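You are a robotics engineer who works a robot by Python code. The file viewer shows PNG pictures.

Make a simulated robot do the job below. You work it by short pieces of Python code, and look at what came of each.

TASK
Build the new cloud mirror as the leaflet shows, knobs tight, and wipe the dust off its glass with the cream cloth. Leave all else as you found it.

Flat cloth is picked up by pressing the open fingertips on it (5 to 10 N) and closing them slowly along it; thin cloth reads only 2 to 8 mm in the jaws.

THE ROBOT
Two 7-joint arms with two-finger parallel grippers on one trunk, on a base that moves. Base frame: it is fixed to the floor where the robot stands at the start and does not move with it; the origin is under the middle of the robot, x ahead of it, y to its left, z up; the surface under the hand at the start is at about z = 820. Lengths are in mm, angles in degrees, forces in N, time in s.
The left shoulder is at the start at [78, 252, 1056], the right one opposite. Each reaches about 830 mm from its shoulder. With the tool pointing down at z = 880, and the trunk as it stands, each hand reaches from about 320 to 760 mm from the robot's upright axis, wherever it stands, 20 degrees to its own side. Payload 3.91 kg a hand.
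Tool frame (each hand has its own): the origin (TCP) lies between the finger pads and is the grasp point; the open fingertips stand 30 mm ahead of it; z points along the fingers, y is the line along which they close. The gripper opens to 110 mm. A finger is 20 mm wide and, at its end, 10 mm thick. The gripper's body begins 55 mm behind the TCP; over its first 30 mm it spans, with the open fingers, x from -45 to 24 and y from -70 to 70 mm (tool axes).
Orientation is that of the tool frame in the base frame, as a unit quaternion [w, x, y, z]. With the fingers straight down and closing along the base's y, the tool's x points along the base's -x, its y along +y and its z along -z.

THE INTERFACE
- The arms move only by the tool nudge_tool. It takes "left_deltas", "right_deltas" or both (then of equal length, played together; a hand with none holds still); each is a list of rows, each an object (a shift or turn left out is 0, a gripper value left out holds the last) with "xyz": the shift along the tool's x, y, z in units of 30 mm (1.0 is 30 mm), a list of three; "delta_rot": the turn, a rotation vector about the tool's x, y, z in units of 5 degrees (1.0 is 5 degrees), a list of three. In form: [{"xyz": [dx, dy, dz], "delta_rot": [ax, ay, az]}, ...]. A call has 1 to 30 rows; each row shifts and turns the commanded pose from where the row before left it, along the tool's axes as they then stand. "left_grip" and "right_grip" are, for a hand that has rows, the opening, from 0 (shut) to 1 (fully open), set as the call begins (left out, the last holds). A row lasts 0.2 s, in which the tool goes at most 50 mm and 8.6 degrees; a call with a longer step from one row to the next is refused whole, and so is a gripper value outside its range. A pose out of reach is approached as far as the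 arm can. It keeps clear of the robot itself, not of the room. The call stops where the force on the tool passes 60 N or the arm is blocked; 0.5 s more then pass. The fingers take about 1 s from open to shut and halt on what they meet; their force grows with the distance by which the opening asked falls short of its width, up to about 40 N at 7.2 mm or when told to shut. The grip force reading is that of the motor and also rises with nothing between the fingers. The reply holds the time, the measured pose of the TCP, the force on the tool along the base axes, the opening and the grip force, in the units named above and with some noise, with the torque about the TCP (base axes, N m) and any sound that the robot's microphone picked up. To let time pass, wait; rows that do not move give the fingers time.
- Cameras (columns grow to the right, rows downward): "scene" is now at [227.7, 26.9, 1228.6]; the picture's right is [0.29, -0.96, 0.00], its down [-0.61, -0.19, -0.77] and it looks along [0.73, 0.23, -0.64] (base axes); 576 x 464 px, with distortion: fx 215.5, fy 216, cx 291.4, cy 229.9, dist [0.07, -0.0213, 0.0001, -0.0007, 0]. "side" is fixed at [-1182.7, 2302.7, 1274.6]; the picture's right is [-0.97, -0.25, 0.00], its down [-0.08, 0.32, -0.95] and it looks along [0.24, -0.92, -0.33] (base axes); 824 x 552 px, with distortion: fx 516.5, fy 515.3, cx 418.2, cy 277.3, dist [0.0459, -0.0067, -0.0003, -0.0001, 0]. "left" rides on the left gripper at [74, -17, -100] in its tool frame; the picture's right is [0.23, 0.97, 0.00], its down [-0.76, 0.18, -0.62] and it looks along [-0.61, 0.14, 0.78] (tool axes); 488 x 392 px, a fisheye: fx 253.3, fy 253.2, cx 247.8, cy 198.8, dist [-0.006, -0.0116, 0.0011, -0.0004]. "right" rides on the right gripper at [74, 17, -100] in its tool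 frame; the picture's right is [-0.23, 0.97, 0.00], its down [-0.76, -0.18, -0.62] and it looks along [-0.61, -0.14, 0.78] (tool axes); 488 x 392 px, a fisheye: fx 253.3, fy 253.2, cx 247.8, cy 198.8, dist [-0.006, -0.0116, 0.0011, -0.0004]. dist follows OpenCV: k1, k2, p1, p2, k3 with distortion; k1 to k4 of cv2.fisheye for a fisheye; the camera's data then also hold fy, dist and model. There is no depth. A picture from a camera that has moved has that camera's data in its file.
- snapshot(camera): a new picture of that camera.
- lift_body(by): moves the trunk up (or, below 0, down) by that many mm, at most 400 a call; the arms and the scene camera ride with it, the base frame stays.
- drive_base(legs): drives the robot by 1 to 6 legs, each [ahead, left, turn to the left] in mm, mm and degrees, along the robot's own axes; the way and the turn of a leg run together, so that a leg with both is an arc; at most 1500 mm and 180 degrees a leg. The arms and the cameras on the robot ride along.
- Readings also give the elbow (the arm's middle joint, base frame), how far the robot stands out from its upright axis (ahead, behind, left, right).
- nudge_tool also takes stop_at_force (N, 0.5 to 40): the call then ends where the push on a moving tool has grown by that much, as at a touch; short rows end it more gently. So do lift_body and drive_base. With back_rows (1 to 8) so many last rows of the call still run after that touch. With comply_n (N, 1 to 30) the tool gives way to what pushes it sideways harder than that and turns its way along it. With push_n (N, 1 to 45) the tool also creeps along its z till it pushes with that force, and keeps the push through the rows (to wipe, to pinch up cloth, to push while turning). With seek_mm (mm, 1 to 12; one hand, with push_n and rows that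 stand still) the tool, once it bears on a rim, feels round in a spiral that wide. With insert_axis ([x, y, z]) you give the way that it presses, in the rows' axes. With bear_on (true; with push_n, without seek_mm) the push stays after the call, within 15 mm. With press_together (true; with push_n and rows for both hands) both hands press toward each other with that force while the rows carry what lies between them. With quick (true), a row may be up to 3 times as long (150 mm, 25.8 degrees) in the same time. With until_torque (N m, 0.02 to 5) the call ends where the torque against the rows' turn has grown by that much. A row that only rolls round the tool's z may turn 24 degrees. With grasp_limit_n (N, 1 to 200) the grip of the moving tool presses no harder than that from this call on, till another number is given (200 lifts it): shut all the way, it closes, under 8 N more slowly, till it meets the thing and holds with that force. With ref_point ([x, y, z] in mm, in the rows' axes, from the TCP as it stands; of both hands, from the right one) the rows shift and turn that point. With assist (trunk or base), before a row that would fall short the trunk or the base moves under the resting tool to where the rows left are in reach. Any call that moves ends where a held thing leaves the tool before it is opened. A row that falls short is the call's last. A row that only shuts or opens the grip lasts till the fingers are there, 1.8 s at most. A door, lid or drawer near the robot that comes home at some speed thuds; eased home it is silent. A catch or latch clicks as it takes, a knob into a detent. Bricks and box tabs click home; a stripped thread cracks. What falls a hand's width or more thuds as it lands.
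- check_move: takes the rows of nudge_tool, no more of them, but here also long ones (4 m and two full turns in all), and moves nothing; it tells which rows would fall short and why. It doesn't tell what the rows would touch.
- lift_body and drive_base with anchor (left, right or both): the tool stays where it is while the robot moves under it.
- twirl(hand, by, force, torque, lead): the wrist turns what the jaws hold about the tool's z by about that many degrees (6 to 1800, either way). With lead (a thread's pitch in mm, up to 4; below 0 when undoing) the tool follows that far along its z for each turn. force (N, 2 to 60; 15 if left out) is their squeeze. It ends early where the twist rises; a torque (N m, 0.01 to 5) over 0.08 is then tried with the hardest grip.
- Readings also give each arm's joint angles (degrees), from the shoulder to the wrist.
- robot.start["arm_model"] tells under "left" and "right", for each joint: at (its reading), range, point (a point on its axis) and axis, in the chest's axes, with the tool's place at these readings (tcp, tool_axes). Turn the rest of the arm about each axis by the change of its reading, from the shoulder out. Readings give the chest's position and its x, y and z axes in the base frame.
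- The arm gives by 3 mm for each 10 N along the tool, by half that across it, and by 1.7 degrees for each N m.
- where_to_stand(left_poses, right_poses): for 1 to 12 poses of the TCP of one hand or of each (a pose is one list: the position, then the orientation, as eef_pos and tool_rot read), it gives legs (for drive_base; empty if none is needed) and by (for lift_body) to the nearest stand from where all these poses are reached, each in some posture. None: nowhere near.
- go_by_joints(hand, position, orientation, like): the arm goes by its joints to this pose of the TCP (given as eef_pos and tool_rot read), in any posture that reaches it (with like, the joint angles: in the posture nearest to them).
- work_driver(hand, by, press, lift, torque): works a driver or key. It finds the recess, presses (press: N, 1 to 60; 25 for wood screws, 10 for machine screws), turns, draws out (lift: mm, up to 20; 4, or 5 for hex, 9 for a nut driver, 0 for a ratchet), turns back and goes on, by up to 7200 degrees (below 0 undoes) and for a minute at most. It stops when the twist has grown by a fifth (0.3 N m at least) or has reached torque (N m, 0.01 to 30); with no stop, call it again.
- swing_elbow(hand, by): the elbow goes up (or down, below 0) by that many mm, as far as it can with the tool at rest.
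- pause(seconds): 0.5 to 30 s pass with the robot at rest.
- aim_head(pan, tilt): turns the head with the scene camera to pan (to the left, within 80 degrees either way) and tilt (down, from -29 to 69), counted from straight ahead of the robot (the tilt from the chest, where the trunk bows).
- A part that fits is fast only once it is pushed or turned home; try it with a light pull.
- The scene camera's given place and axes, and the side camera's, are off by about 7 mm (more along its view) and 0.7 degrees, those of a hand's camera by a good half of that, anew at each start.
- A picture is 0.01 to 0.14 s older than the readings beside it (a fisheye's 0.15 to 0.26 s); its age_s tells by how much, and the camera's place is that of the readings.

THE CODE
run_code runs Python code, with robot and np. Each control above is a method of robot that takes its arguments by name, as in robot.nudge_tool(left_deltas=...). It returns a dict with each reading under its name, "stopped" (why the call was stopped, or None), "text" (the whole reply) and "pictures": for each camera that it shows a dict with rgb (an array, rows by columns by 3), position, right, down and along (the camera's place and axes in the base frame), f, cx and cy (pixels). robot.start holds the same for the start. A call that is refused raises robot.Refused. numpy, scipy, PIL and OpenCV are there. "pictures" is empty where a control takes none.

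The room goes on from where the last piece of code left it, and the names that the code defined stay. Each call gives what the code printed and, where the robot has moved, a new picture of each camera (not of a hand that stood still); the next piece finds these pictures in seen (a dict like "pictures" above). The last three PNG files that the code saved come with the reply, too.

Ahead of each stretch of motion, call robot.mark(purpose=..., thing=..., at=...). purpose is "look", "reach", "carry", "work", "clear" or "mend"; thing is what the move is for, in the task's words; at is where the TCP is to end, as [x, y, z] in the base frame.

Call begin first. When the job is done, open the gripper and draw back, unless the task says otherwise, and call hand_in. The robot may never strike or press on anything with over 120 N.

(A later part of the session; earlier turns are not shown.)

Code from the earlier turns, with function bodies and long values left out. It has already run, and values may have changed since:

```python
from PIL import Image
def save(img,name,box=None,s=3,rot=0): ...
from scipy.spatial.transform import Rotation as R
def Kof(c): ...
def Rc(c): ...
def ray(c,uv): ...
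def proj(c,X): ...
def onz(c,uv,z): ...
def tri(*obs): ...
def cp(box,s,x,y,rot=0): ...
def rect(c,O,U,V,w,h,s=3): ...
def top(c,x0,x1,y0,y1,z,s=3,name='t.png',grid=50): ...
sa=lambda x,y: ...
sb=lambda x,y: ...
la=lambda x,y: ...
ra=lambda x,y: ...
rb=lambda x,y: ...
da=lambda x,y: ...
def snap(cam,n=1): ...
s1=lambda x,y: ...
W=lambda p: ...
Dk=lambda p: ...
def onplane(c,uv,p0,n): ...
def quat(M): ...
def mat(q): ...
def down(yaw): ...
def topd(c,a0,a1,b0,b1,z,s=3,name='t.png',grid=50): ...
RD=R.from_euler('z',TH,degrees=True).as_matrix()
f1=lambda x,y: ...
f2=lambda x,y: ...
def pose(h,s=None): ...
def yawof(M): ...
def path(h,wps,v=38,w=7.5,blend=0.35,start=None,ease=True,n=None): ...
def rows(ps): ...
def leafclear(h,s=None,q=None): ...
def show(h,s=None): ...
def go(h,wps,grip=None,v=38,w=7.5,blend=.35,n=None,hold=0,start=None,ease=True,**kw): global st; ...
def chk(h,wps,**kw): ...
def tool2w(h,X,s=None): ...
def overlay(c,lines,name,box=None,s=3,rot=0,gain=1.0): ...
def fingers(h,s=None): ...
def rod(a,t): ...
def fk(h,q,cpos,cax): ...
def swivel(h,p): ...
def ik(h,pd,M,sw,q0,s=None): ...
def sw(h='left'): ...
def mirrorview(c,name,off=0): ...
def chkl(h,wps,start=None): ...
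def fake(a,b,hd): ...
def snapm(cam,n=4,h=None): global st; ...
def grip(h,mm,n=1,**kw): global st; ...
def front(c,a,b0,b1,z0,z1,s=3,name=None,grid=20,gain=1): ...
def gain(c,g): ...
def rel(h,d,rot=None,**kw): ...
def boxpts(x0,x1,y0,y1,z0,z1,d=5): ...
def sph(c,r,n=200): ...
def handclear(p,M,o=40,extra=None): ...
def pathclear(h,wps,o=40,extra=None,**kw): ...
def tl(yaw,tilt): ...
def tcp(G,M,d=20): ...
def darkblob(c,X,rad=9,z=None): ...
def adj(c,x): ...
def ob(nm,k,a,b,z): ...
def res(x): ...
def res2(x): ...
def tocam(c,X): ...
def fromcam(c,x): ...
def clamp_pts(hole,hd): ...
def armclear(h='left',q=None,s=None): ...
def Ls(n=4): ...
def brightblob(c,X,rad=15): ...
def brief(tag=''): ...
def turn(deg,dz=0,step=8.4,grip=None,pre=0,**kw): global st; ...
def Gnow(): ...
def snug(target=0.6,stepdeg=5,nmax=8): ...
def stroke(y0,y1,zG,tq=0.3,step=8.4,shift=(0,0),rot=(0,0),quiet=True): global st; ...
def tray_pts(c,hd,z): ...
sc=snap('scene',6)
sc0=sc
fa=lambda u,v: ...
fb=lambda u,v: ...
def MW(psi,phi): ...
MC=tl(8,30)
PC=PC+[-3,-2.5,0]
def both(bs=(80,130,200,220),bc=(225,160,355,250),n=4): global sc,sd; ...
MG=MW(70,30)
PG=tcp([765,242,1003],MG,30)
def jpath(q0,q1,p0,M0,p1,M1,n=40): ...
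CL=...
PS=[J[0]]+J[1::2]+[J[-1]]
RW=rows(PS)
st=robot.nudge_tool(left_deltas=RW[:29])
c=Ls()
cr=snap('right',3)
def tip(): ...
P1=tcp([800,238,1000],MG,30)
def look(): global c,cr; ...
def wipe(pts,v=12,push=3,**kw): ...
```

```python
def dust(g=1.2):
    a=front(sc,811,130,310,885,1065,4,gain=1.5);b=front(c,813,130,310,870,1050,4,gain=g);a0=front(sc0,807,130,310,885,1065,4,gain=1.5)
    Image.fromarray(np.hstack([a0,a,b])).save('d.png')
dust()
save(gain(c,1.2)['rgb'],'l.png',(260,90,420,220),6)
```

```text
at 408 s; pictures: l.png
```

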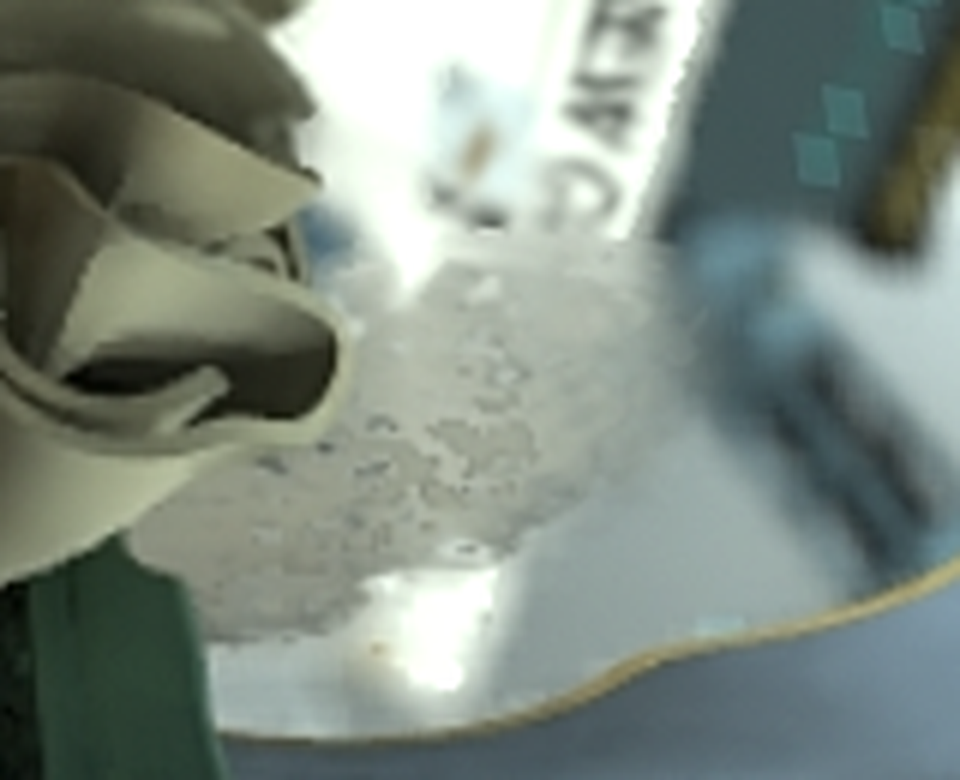

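```python
def dust(g=1.2,name='dust.png'):
    a=front(sc,811,130,310,885,1065,3.6,gain=1.5);b=front(c,813,130,310,870,1050,3.6,gain=g);a0=front(sc0,807,130,310,885,1065,3.6,gain=1.5)
    Image.fromarray(np.hstack([a0,a,b])).save(name)
dust()
```

```text
at 408 s; pictures: dust.png
```

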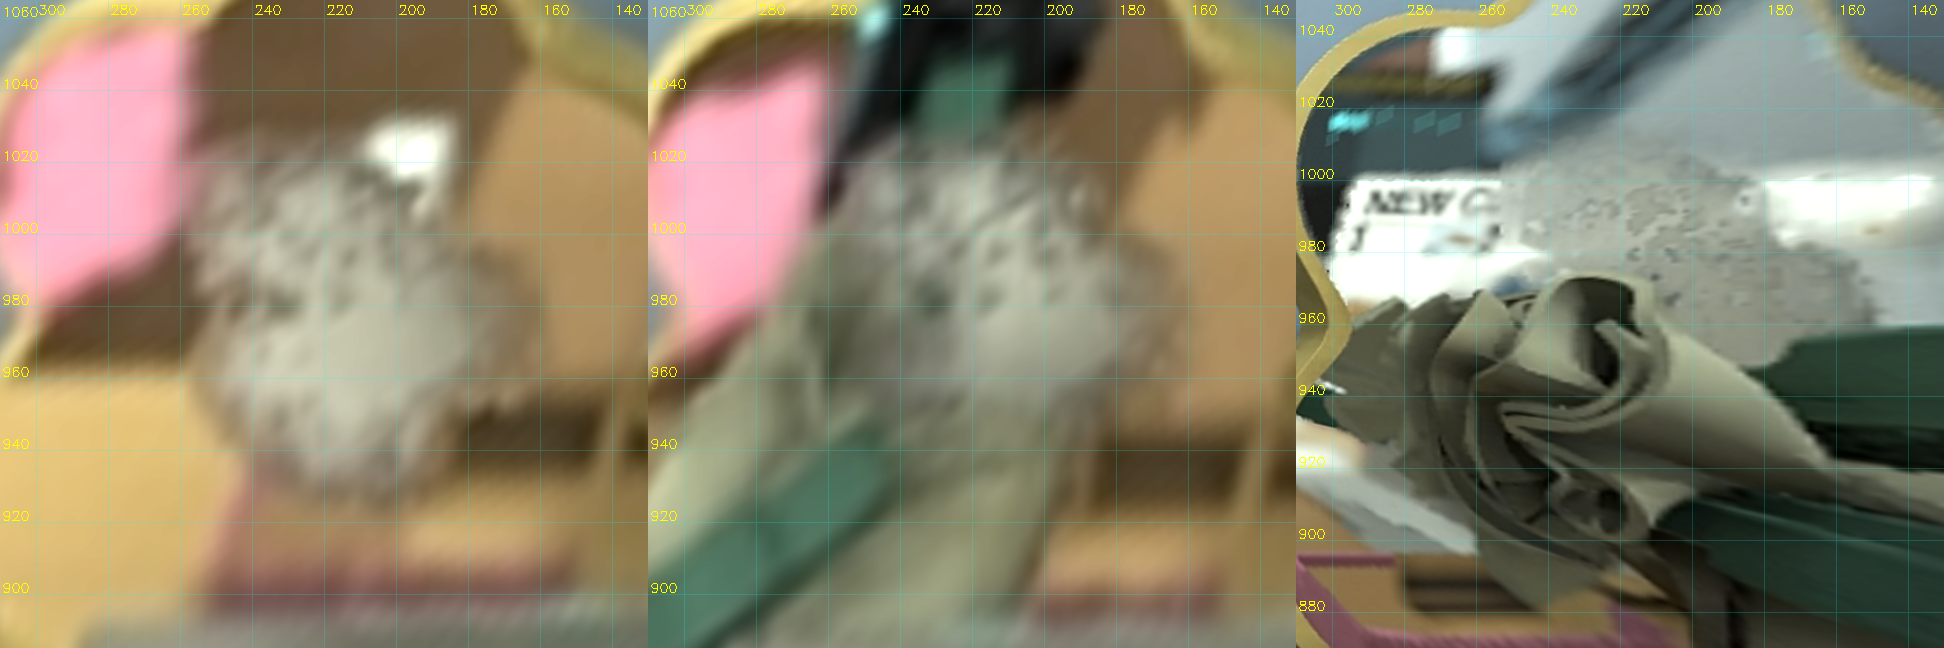

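```python
wipe([(222,930),(222,1005),(205,1005),(205,928),(188,928),(188,995),(173,985),(173,935)],v=14,push=4.5)
look();dust(name='dust2.png')
```

```text
rows 26 
 mirror [7, 7, 7, 7, 7, 7, 7, 7, 7, 7, 7, 7, 7, 7, 7, 7, 7, 7, 7, 7, 7, 7, 7, 7, 7, 7, 7] 
 leaflet 34 wall 104 lowest 877
left t 413.3 pos [772.7 187.5 942.5] yaw 238.3 z-axis [ 49.6 -27.   -9.7] F [-6.  -0.2  3. ] T [0.13, -0.16, -0.1] open 10.2 39.5 
   q [72.2, 65.7, -115.8, 113.0, 110.6, 41.6, -149.1] elbow [ 481.9  470.6 1176.8] leaf 51 stopped None
   > left joints allow a turn about the tool's z of: [20.0, -330.0]
[798.7 173.4 937.4]
at 414 s; pictures: scene, left, side, c.png, r.png, dust2.png
```

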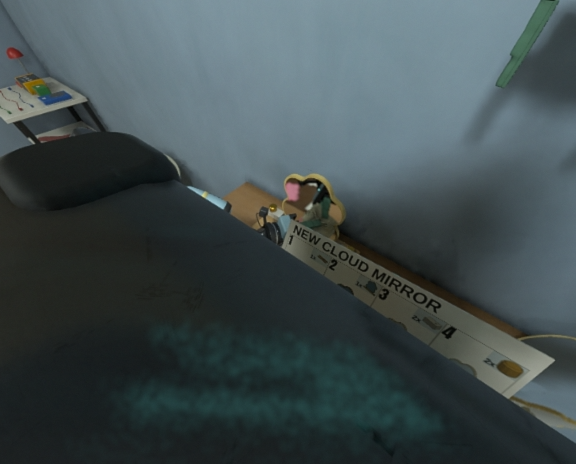

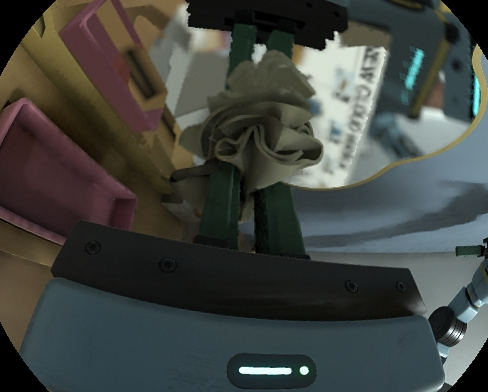

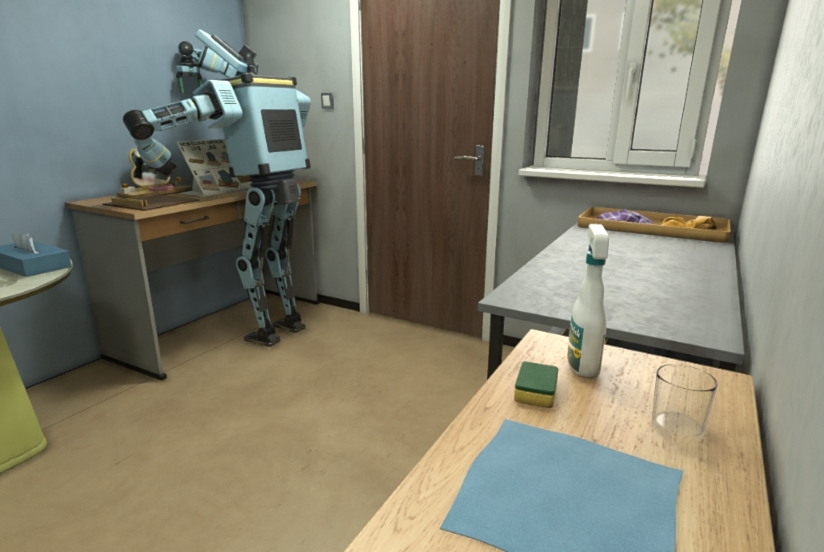

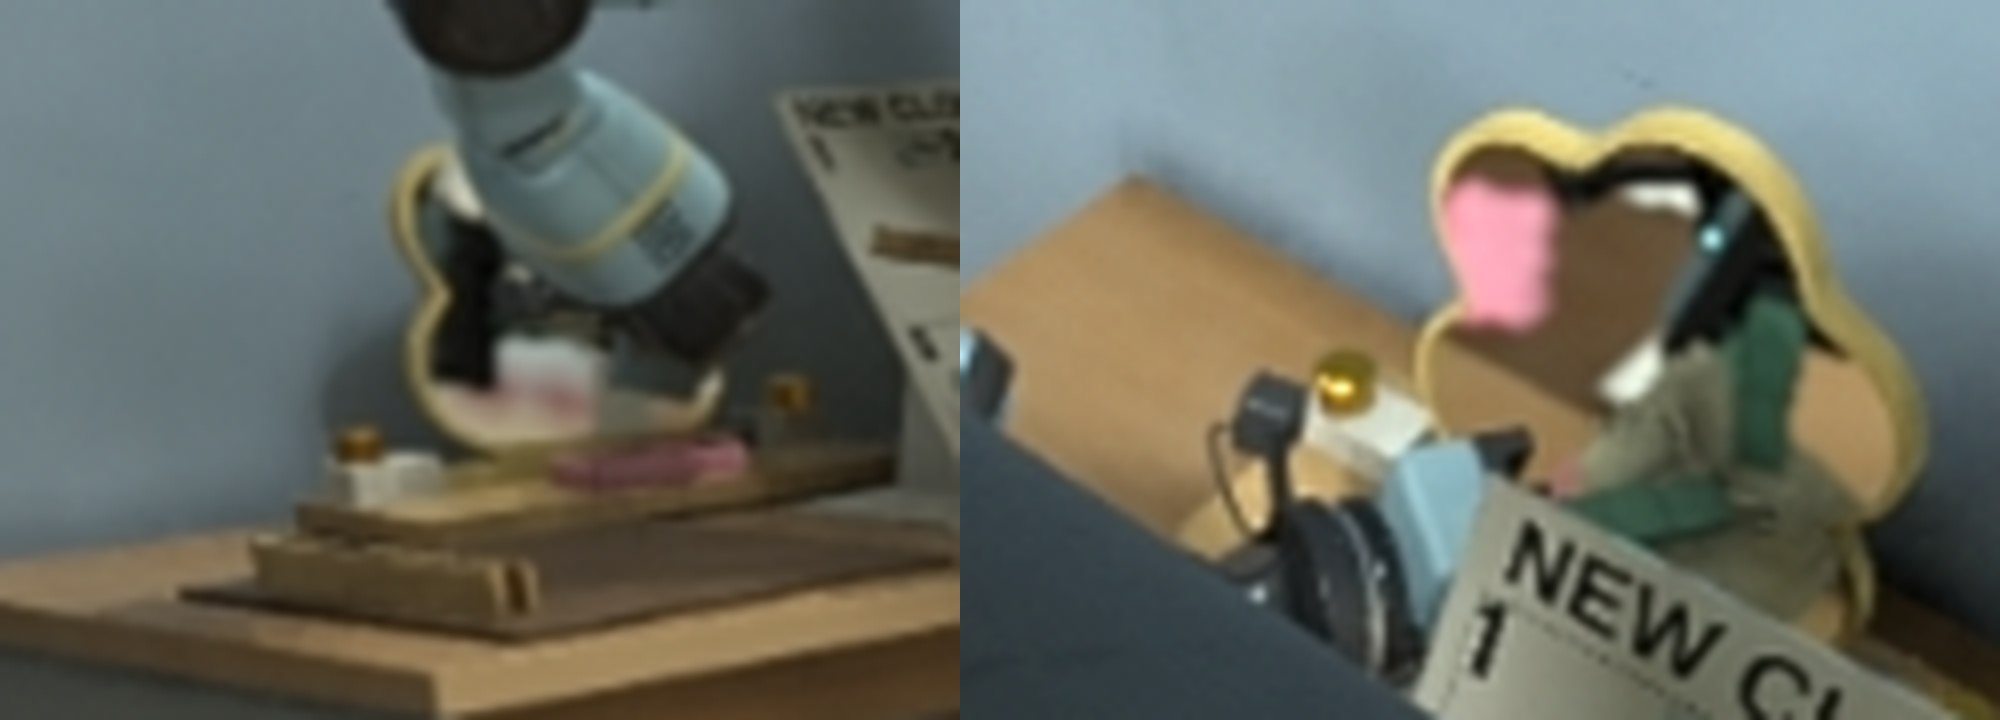

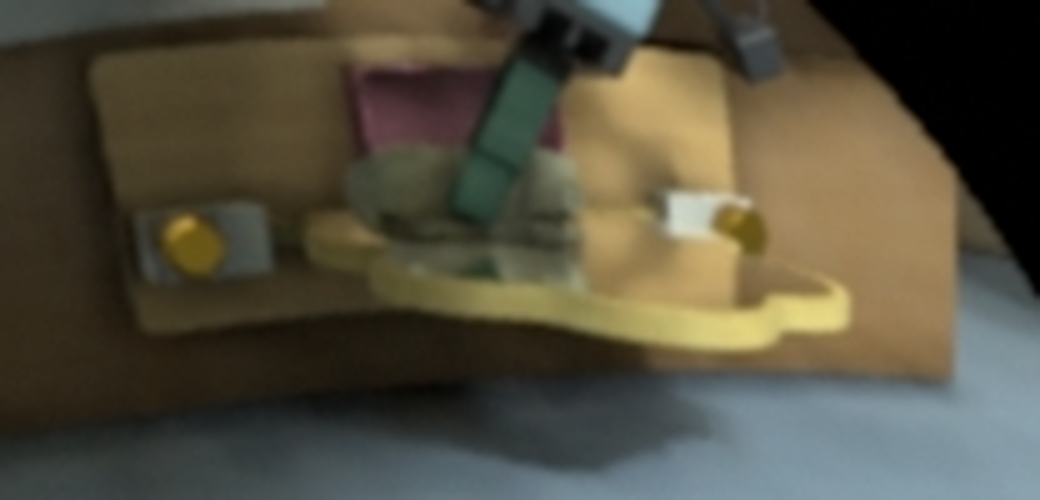

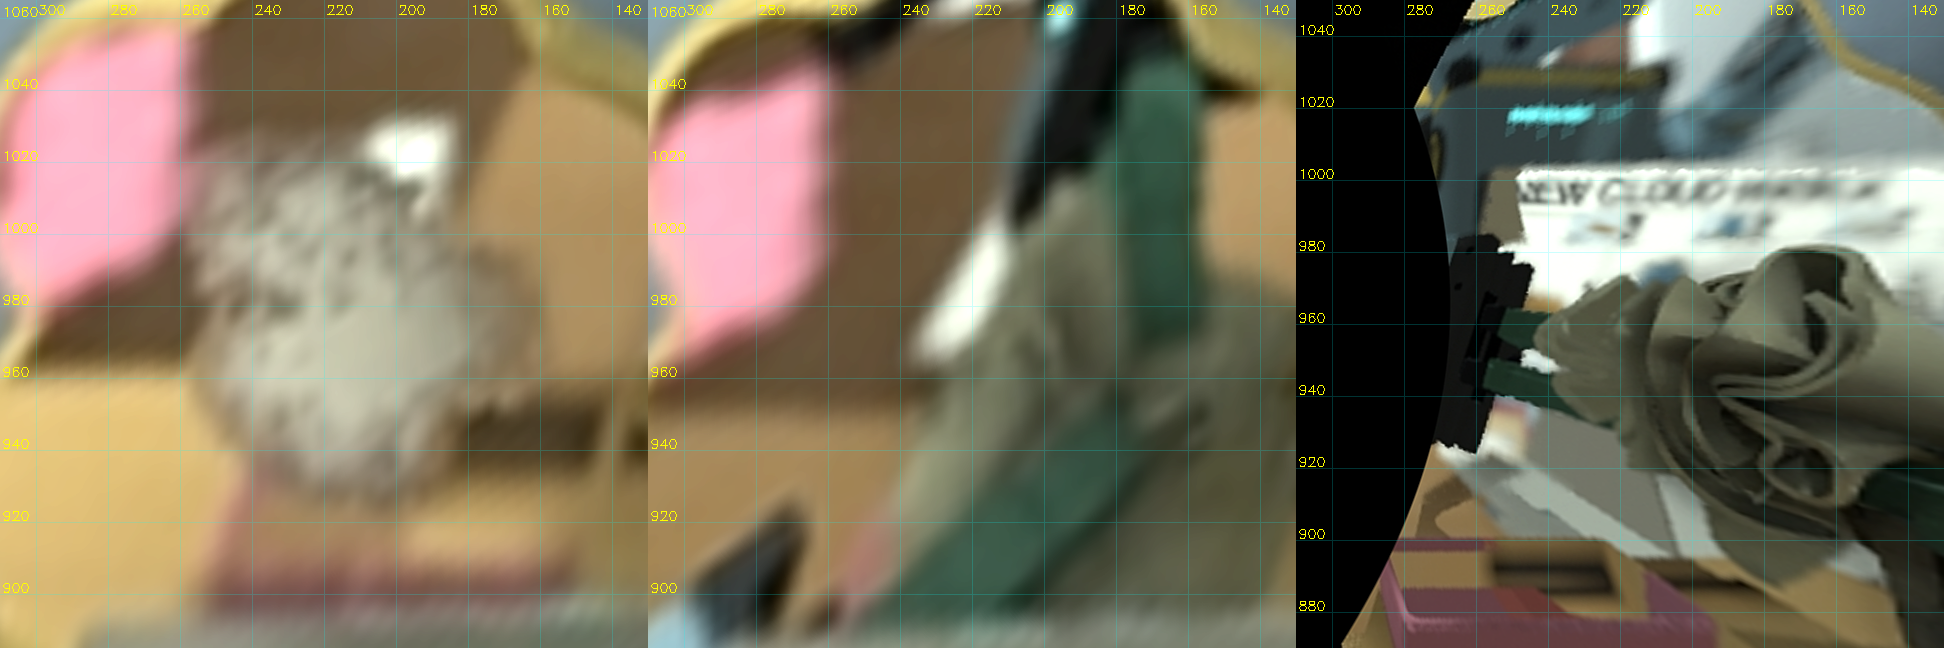

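```python
robot.mark(purpose='work',thing='dust on the mirror glass',at=list(W(tcp([798,248,985],MG,30))))
wipe([(165,950),(168,978),(200,985),(248,985)],v=14,push=4.5)
look();dust(name='dust3.png')
```

```text
rows 10 
 mirror [3, 3, 3, 3, 3, 3, 3, 3, 3, 3, 3] 
 leaflet 34 wall 101 lowest 886
left t 415.9 pos [773.3 260.7 987.8] yaw 238.2 z-axis [ 49.5 -27.  -10. ] F [-3.3 -0.5  0.4] T [0.14, -0.01, -0.08] open 10.2 40.0 
   q [75.9, 79.0, -111.9, 114.2, 97.2, 30.4, -133.8] elbow [ 420.   497.8 1217.4] leaf 105 stopped None
   > left joints allow a turn about the tool's z of: [40.0, -300.0]
[799.2 246.6 982.6]
at 416 s; pictures: scene, left, side, c.png, r.png, dust3.png
```

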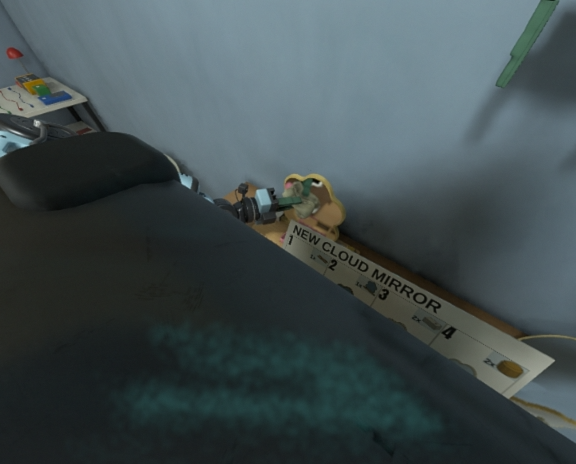

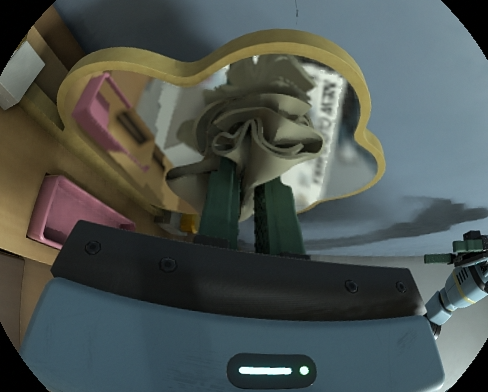

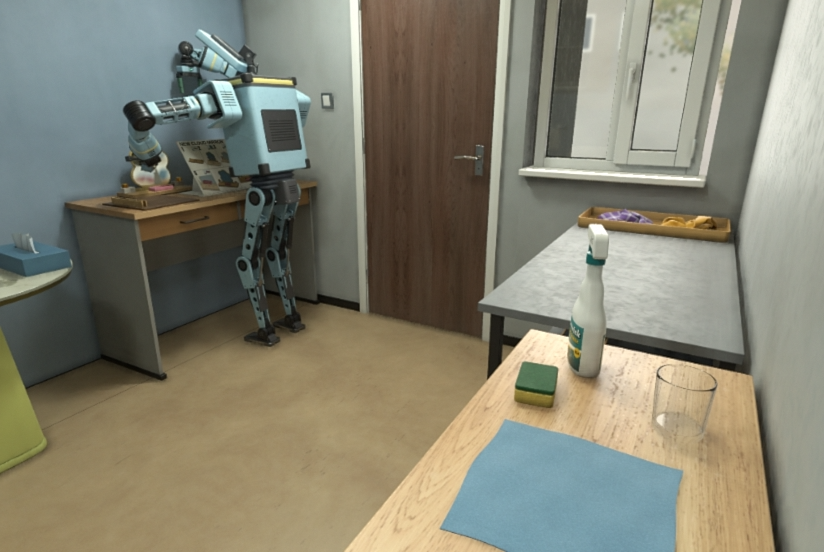

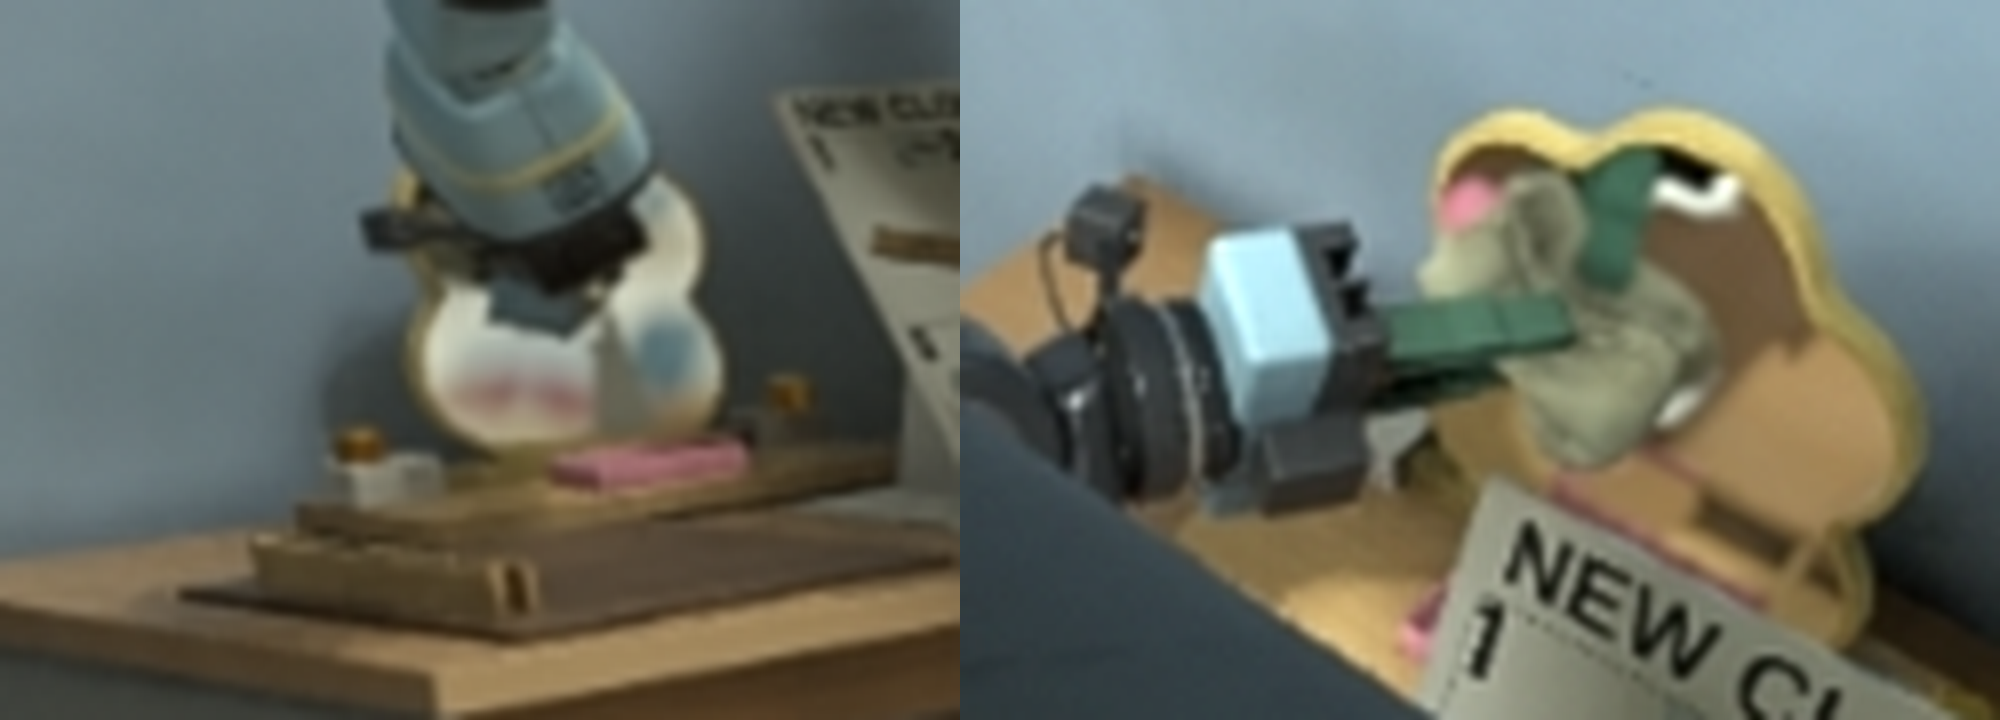

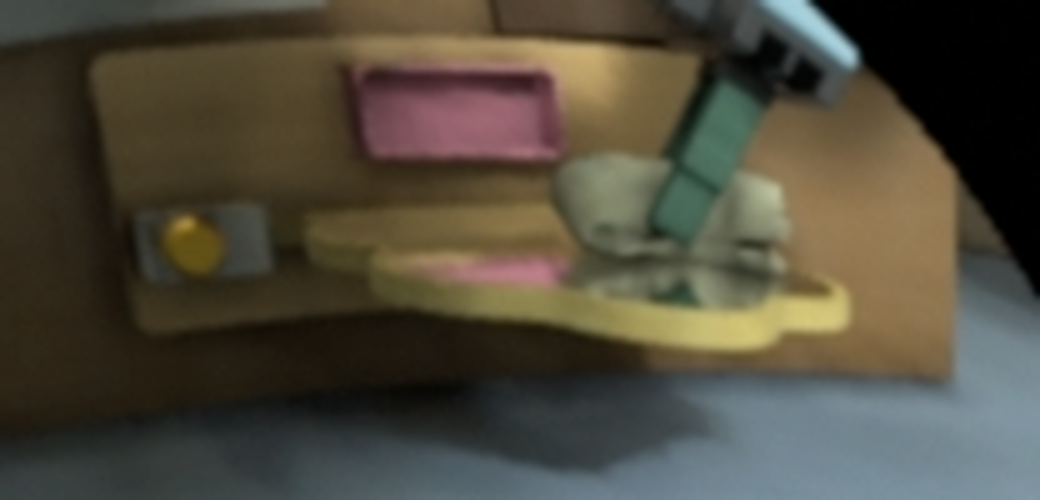

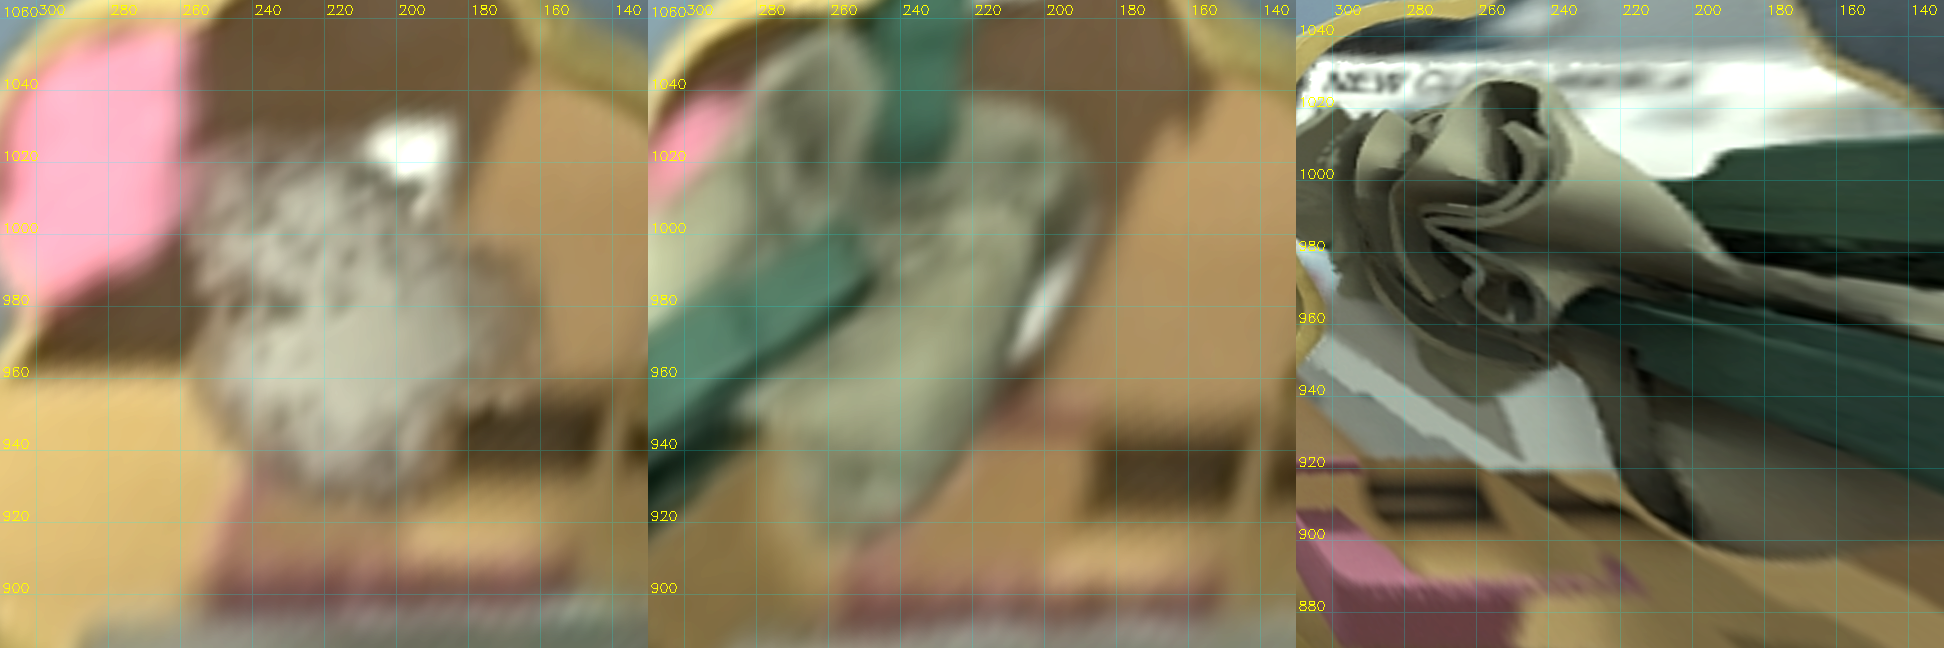

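```python
robot.mark(purpose='carry',thing='cream cloth',at=list(W(PC)))
p,M=pose('left')
off=lambda i:np.array([-14,8,0])*min(1,i/10)
ps=[(p,M),(p+[-6,1,1],M),(p+[-20,3,6],M),(p+[-38,4,14],M)]+[(PS[i][0]+off(i),PS[i][1]) for i in range(28,22,-1)]
print(np.array([handclear(p_,M_,12,CL) for p_,M_ in ps]).T.round())
print([round(np.linalg.norm(r['delta_rot'])*5,1) for r in rows(ps)])
st=robot.nudge_tool(left_deltas=rows(ps));show('left')
look();dust(name='dust4.png');save(gain(c,1.2)['rgb'],'l4.png',None,2)
```

```text
[[  0.   0.  14.  32.  41.  41.  41.  42.  43.  44.]
 [ 99.  97.  91.  85.  78.  78.  79.  82.  87.  93.]
 [ 92.  98. 112. 130. 139. 138. 139. 139. 140. 141.]
 [927. 928. 933. 941. 940. 936. 933. 930. 929. 929.]]
[np.float64(0.0), np.float64(0.0), np.float64(0.0), np.float64(12.0), np.float64(8.2), np.float64(8.2), np.float64(8.2), np.float64(8.2), np.float64(8.2)]
Traceback (most recent call last):
  File "code99", line 7, in <module>
    st=robot.nudge_tool(left_deltas=rows(ps));show('left')
Refused: row 4 steps farther than a row can; nothing moved
at 416 s; pictures: scene, side
```

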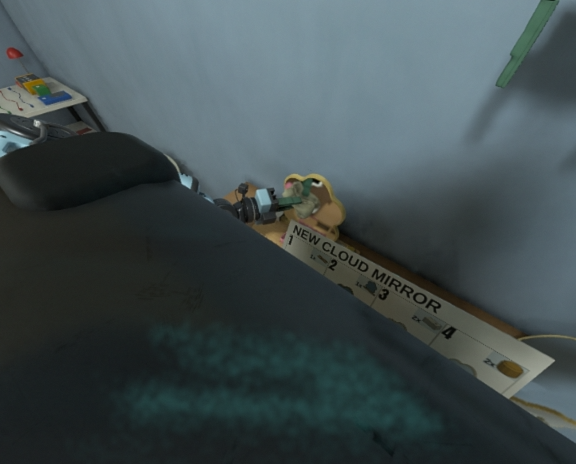

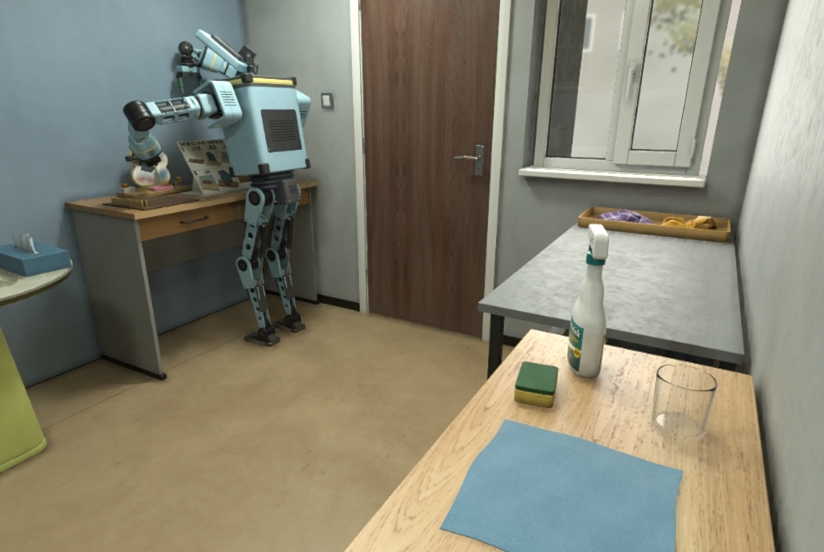

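```python
ps[3]=(ps[3][0],PS[29][1])
st=robot.nudge_tool(left_deltas=rows(ps));show('left')
c=Ls();both();dust(name='dust4.png');save(gain(c,1.2)['rgb'],'l4.png',None,2)
```

```text
left t 418.1 pos [ 712.3  286.6 1009.6] yaw 195.1 z-axis [ 44.4 -30.6 -19.4] F [-0.6 -0.4 -0.2] T [-0.15, 0.09, 0.03] open 9.9 39.9 
   q [75.2, 93.8, -106.3, 122.9, 71.6, 12.8, -161.6] elbow [ 342.1  513.6 1249.9] leaf 124 stopped None
   > left joints allow a turn about the tool's z of: [10.0, -330.0]
at 418 s; pictures: scene, left, side, c.png, dust4.png, l4.png
```

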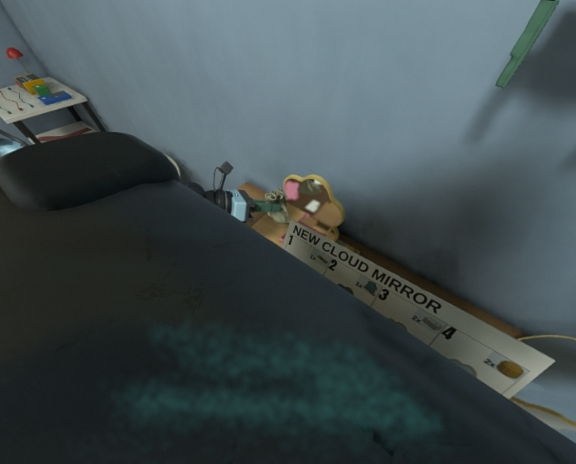

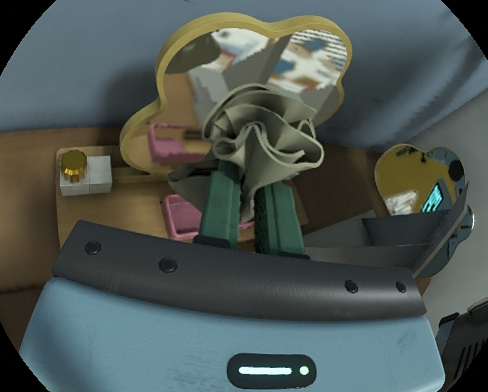

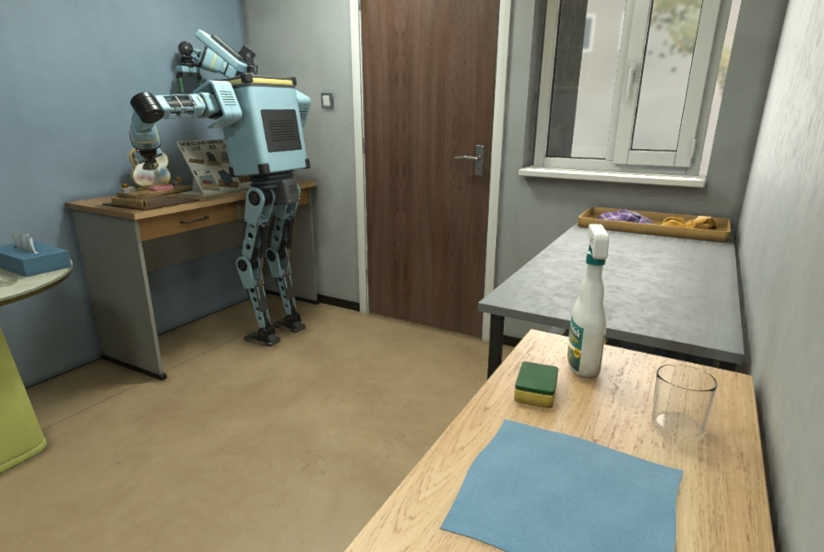

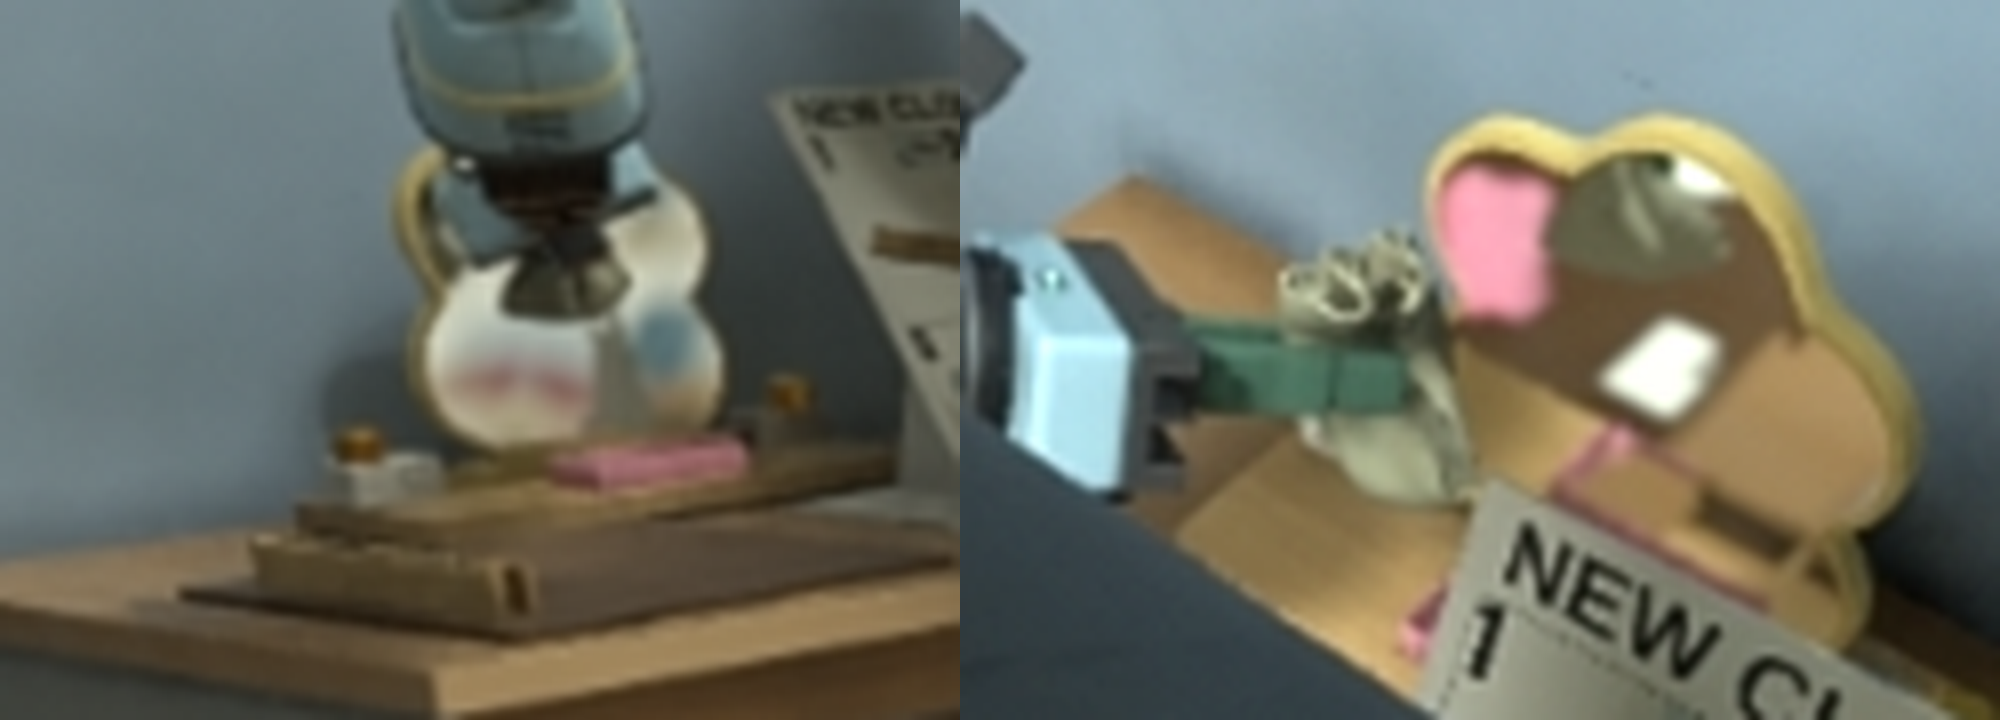

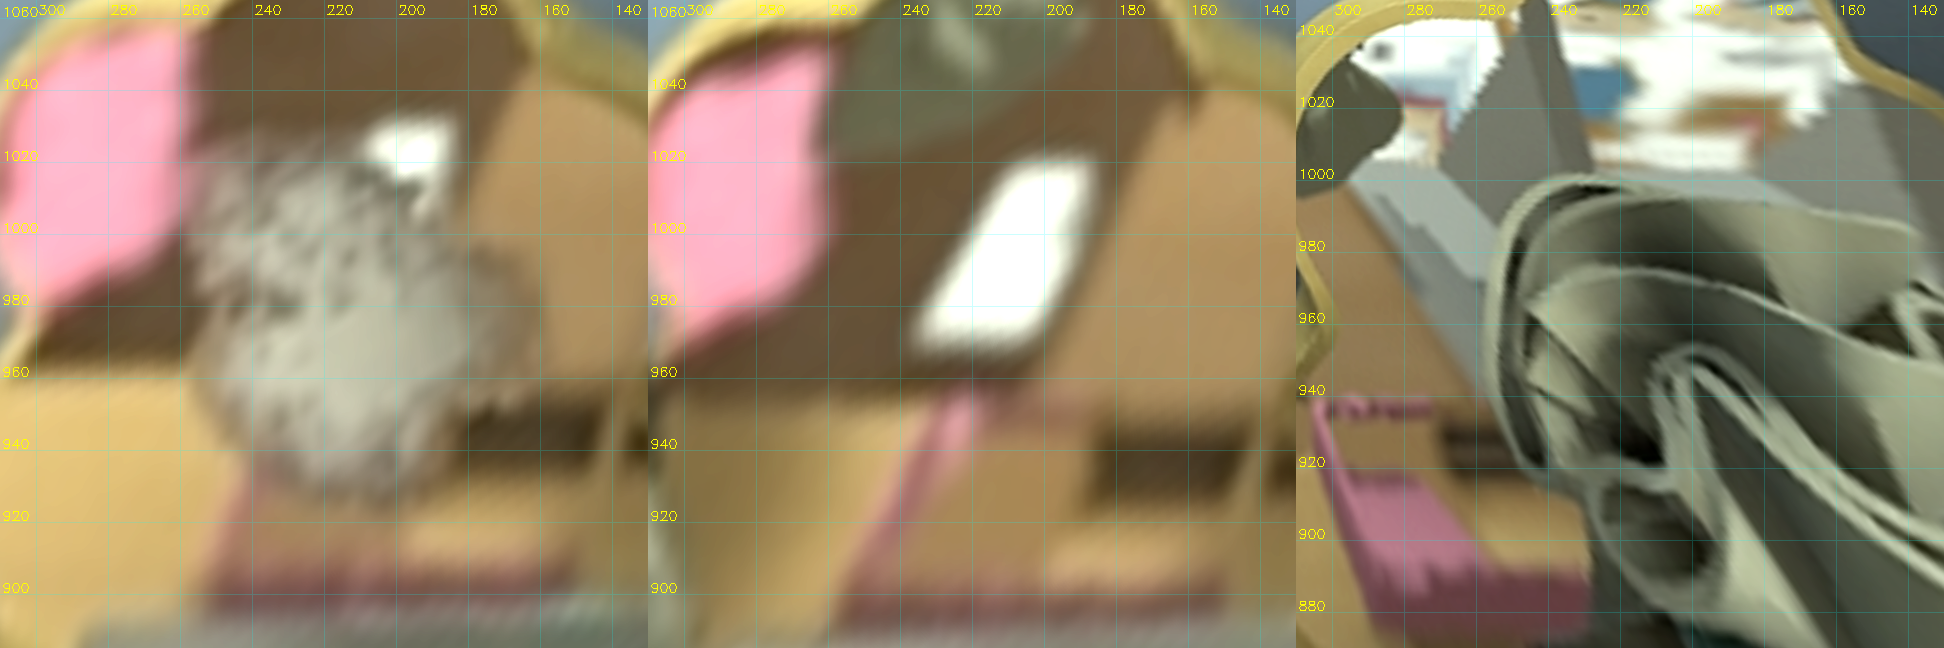

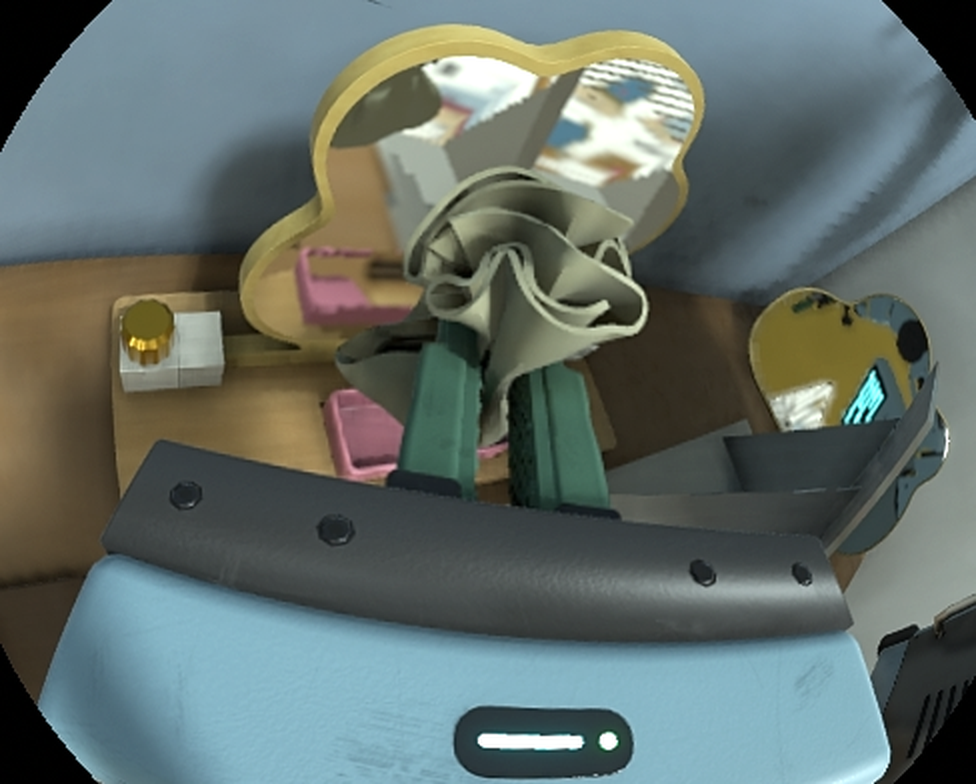

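```python
p,M=pose('left')
Pab=np.array([785,467,915.])
ps=[(p,M)]
for i in range(22,-1,-1):
    w=max(0,(8-i)/8)**1.5
    Mi=R.from_rotvec(w*R.from_matrix(MC@PS[0][1].T).as_rotvec()*.5).as_matrix()@PS[i][1]
    ps.append((PS[i][0]+off(i)+w*np.array([22,8,-16]),Mi))
ps+=[(Pab+[-4,-1,15],MC),(Pab,MC),(Pab-[0,0,18],MC),(Pab-[0,0,28],MC)]
print(np.array([handclear(p_,M_,12,CL) for p_,M_ in ps]).T.round())
print([round(float(np.linalg.norm(r['delta_rot'])*5),1) for r in rows(ps)])
print(robot.check_move(left_deltas=rows(ps))['text'])
```

```text
[[ 42.  44.  42.  40.  37.  35.  36.  38.  42.  44.  45.  47.  50.  54.  56.  60.  62.  63.  66.  71.  77.  86.  89.  89.  87.  89.  88.  86.]
 [ 94.  99. 102. 101. 101. 102. 106. 111. 118. 127. 132. 132. 134. 137. 141. 147. 154. 163. 174. 186. 199. 213. 221. 223. 226. 228. 229. 230.]
 [140. 142. 140. 138. 135. 132. 129. 126. 123. 119. 115. 112. 108. 105. 100.  96.  91.  86.  80.  74.  69.  63.  58.  53.  46.  42.  42.  42.]
 [930. 930. 932. 933. 927. 922. 916. 912. 908. 905. 904. 903. 903. 903. 905. 907. 908. 910. 911. 912. 909. 908. 908. 907. 890. 875. 857. 847.]]
[8.3, 8.2, 8.2, 8.2, 8.2, 8.1, 8.1, 8.1, 8.0, 8.0, 8.0, 7.9, 7.9, 7.8, 7.8, 7.7, 7.6, 7.6, 7.5, 7.5, 7.4, 7.4, 3.7, 2.2, 0.0, 0.0, 0.0]
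every row is in reach
at 418 s; pictures: scene, side
```

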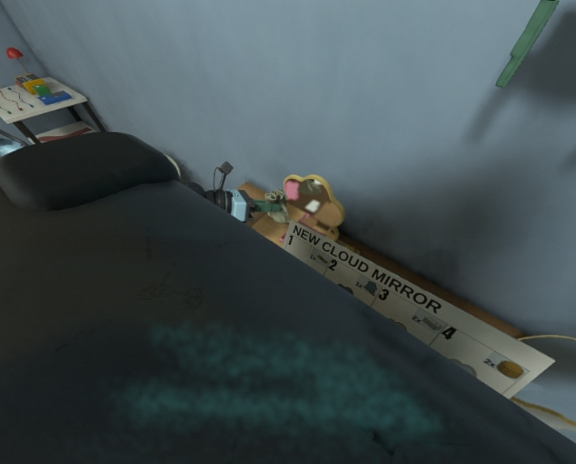

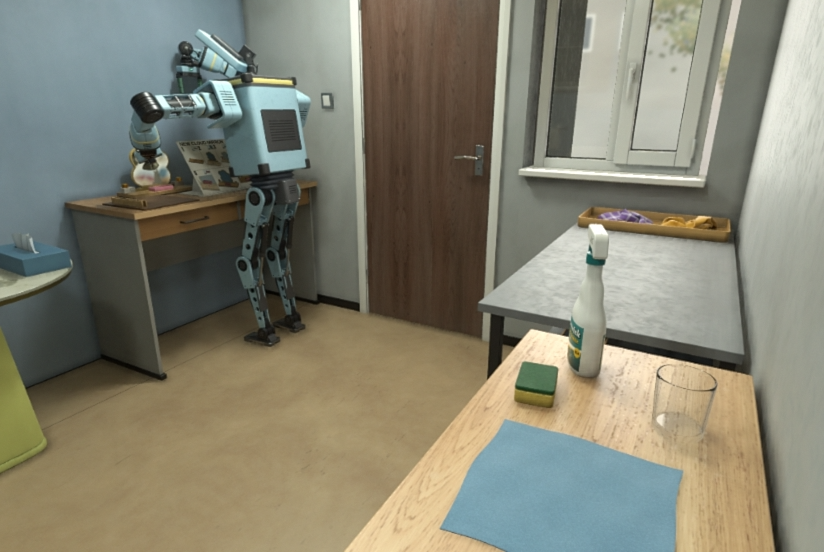

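```python
st=robot.nudge_tool(left_deltas=rows(ps));show('left')
if not st['stopped'] and np.linalg.norm(pose('left')[0]-ps[-1][0])<8:
    go('left',[([785,467,858.5],MC)],n=6,ease=False,stop_at_force=3)
c=Ls();both();save(gain(c,1.2)['rgb'],'l5.png',None,2)
```

```text
left t 424.1 pos [786.6 467.1 886.9] yaw 8.2 z-axis [ 28.6   3.9 -49.5] F [ 0.1 -0.1 -0.9] T [-0.1, 0.0, 0.08] open 9.0 39.6 
   q [-58.7, 140.4, -10.5, 90.8, -54.0, -13.8, -157.5] elbow [ 583.4  395.  1331.3] leaf 208 stopped None
   > left joints allow a turn about the tool's z of: [30.0, -360.0]
left t 426.0 pos [783.4 466.7 862.3] yaw 7.7 z-axis [ 28.3   4.  -49.6] F [-0.7 -0.1  0.6] T [-0.07, 0.0, 0.09] open 9.0 39.7 
   q [-63.9, 141.0, -8.9, 88.0, -53.5, -15.5, -157.3] elbow [ 592.5  392.  1310.8] leaf 204 stopped stopped in row 6 (left hand): the force on the tool changed by as much as was asked; the commanded pose now lies on the row's line, as far along as the tool got
   > left joints allow a turn about the tool's z of: [20.0, -360.0]
   > stopped in row 6 (left hand): the force on the tool changed by as much as was asked; the commanded pose now lies on the row's line, as far along as the tool got
at 426 s; pictures: scene, left, side, c.png, l5.png
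```

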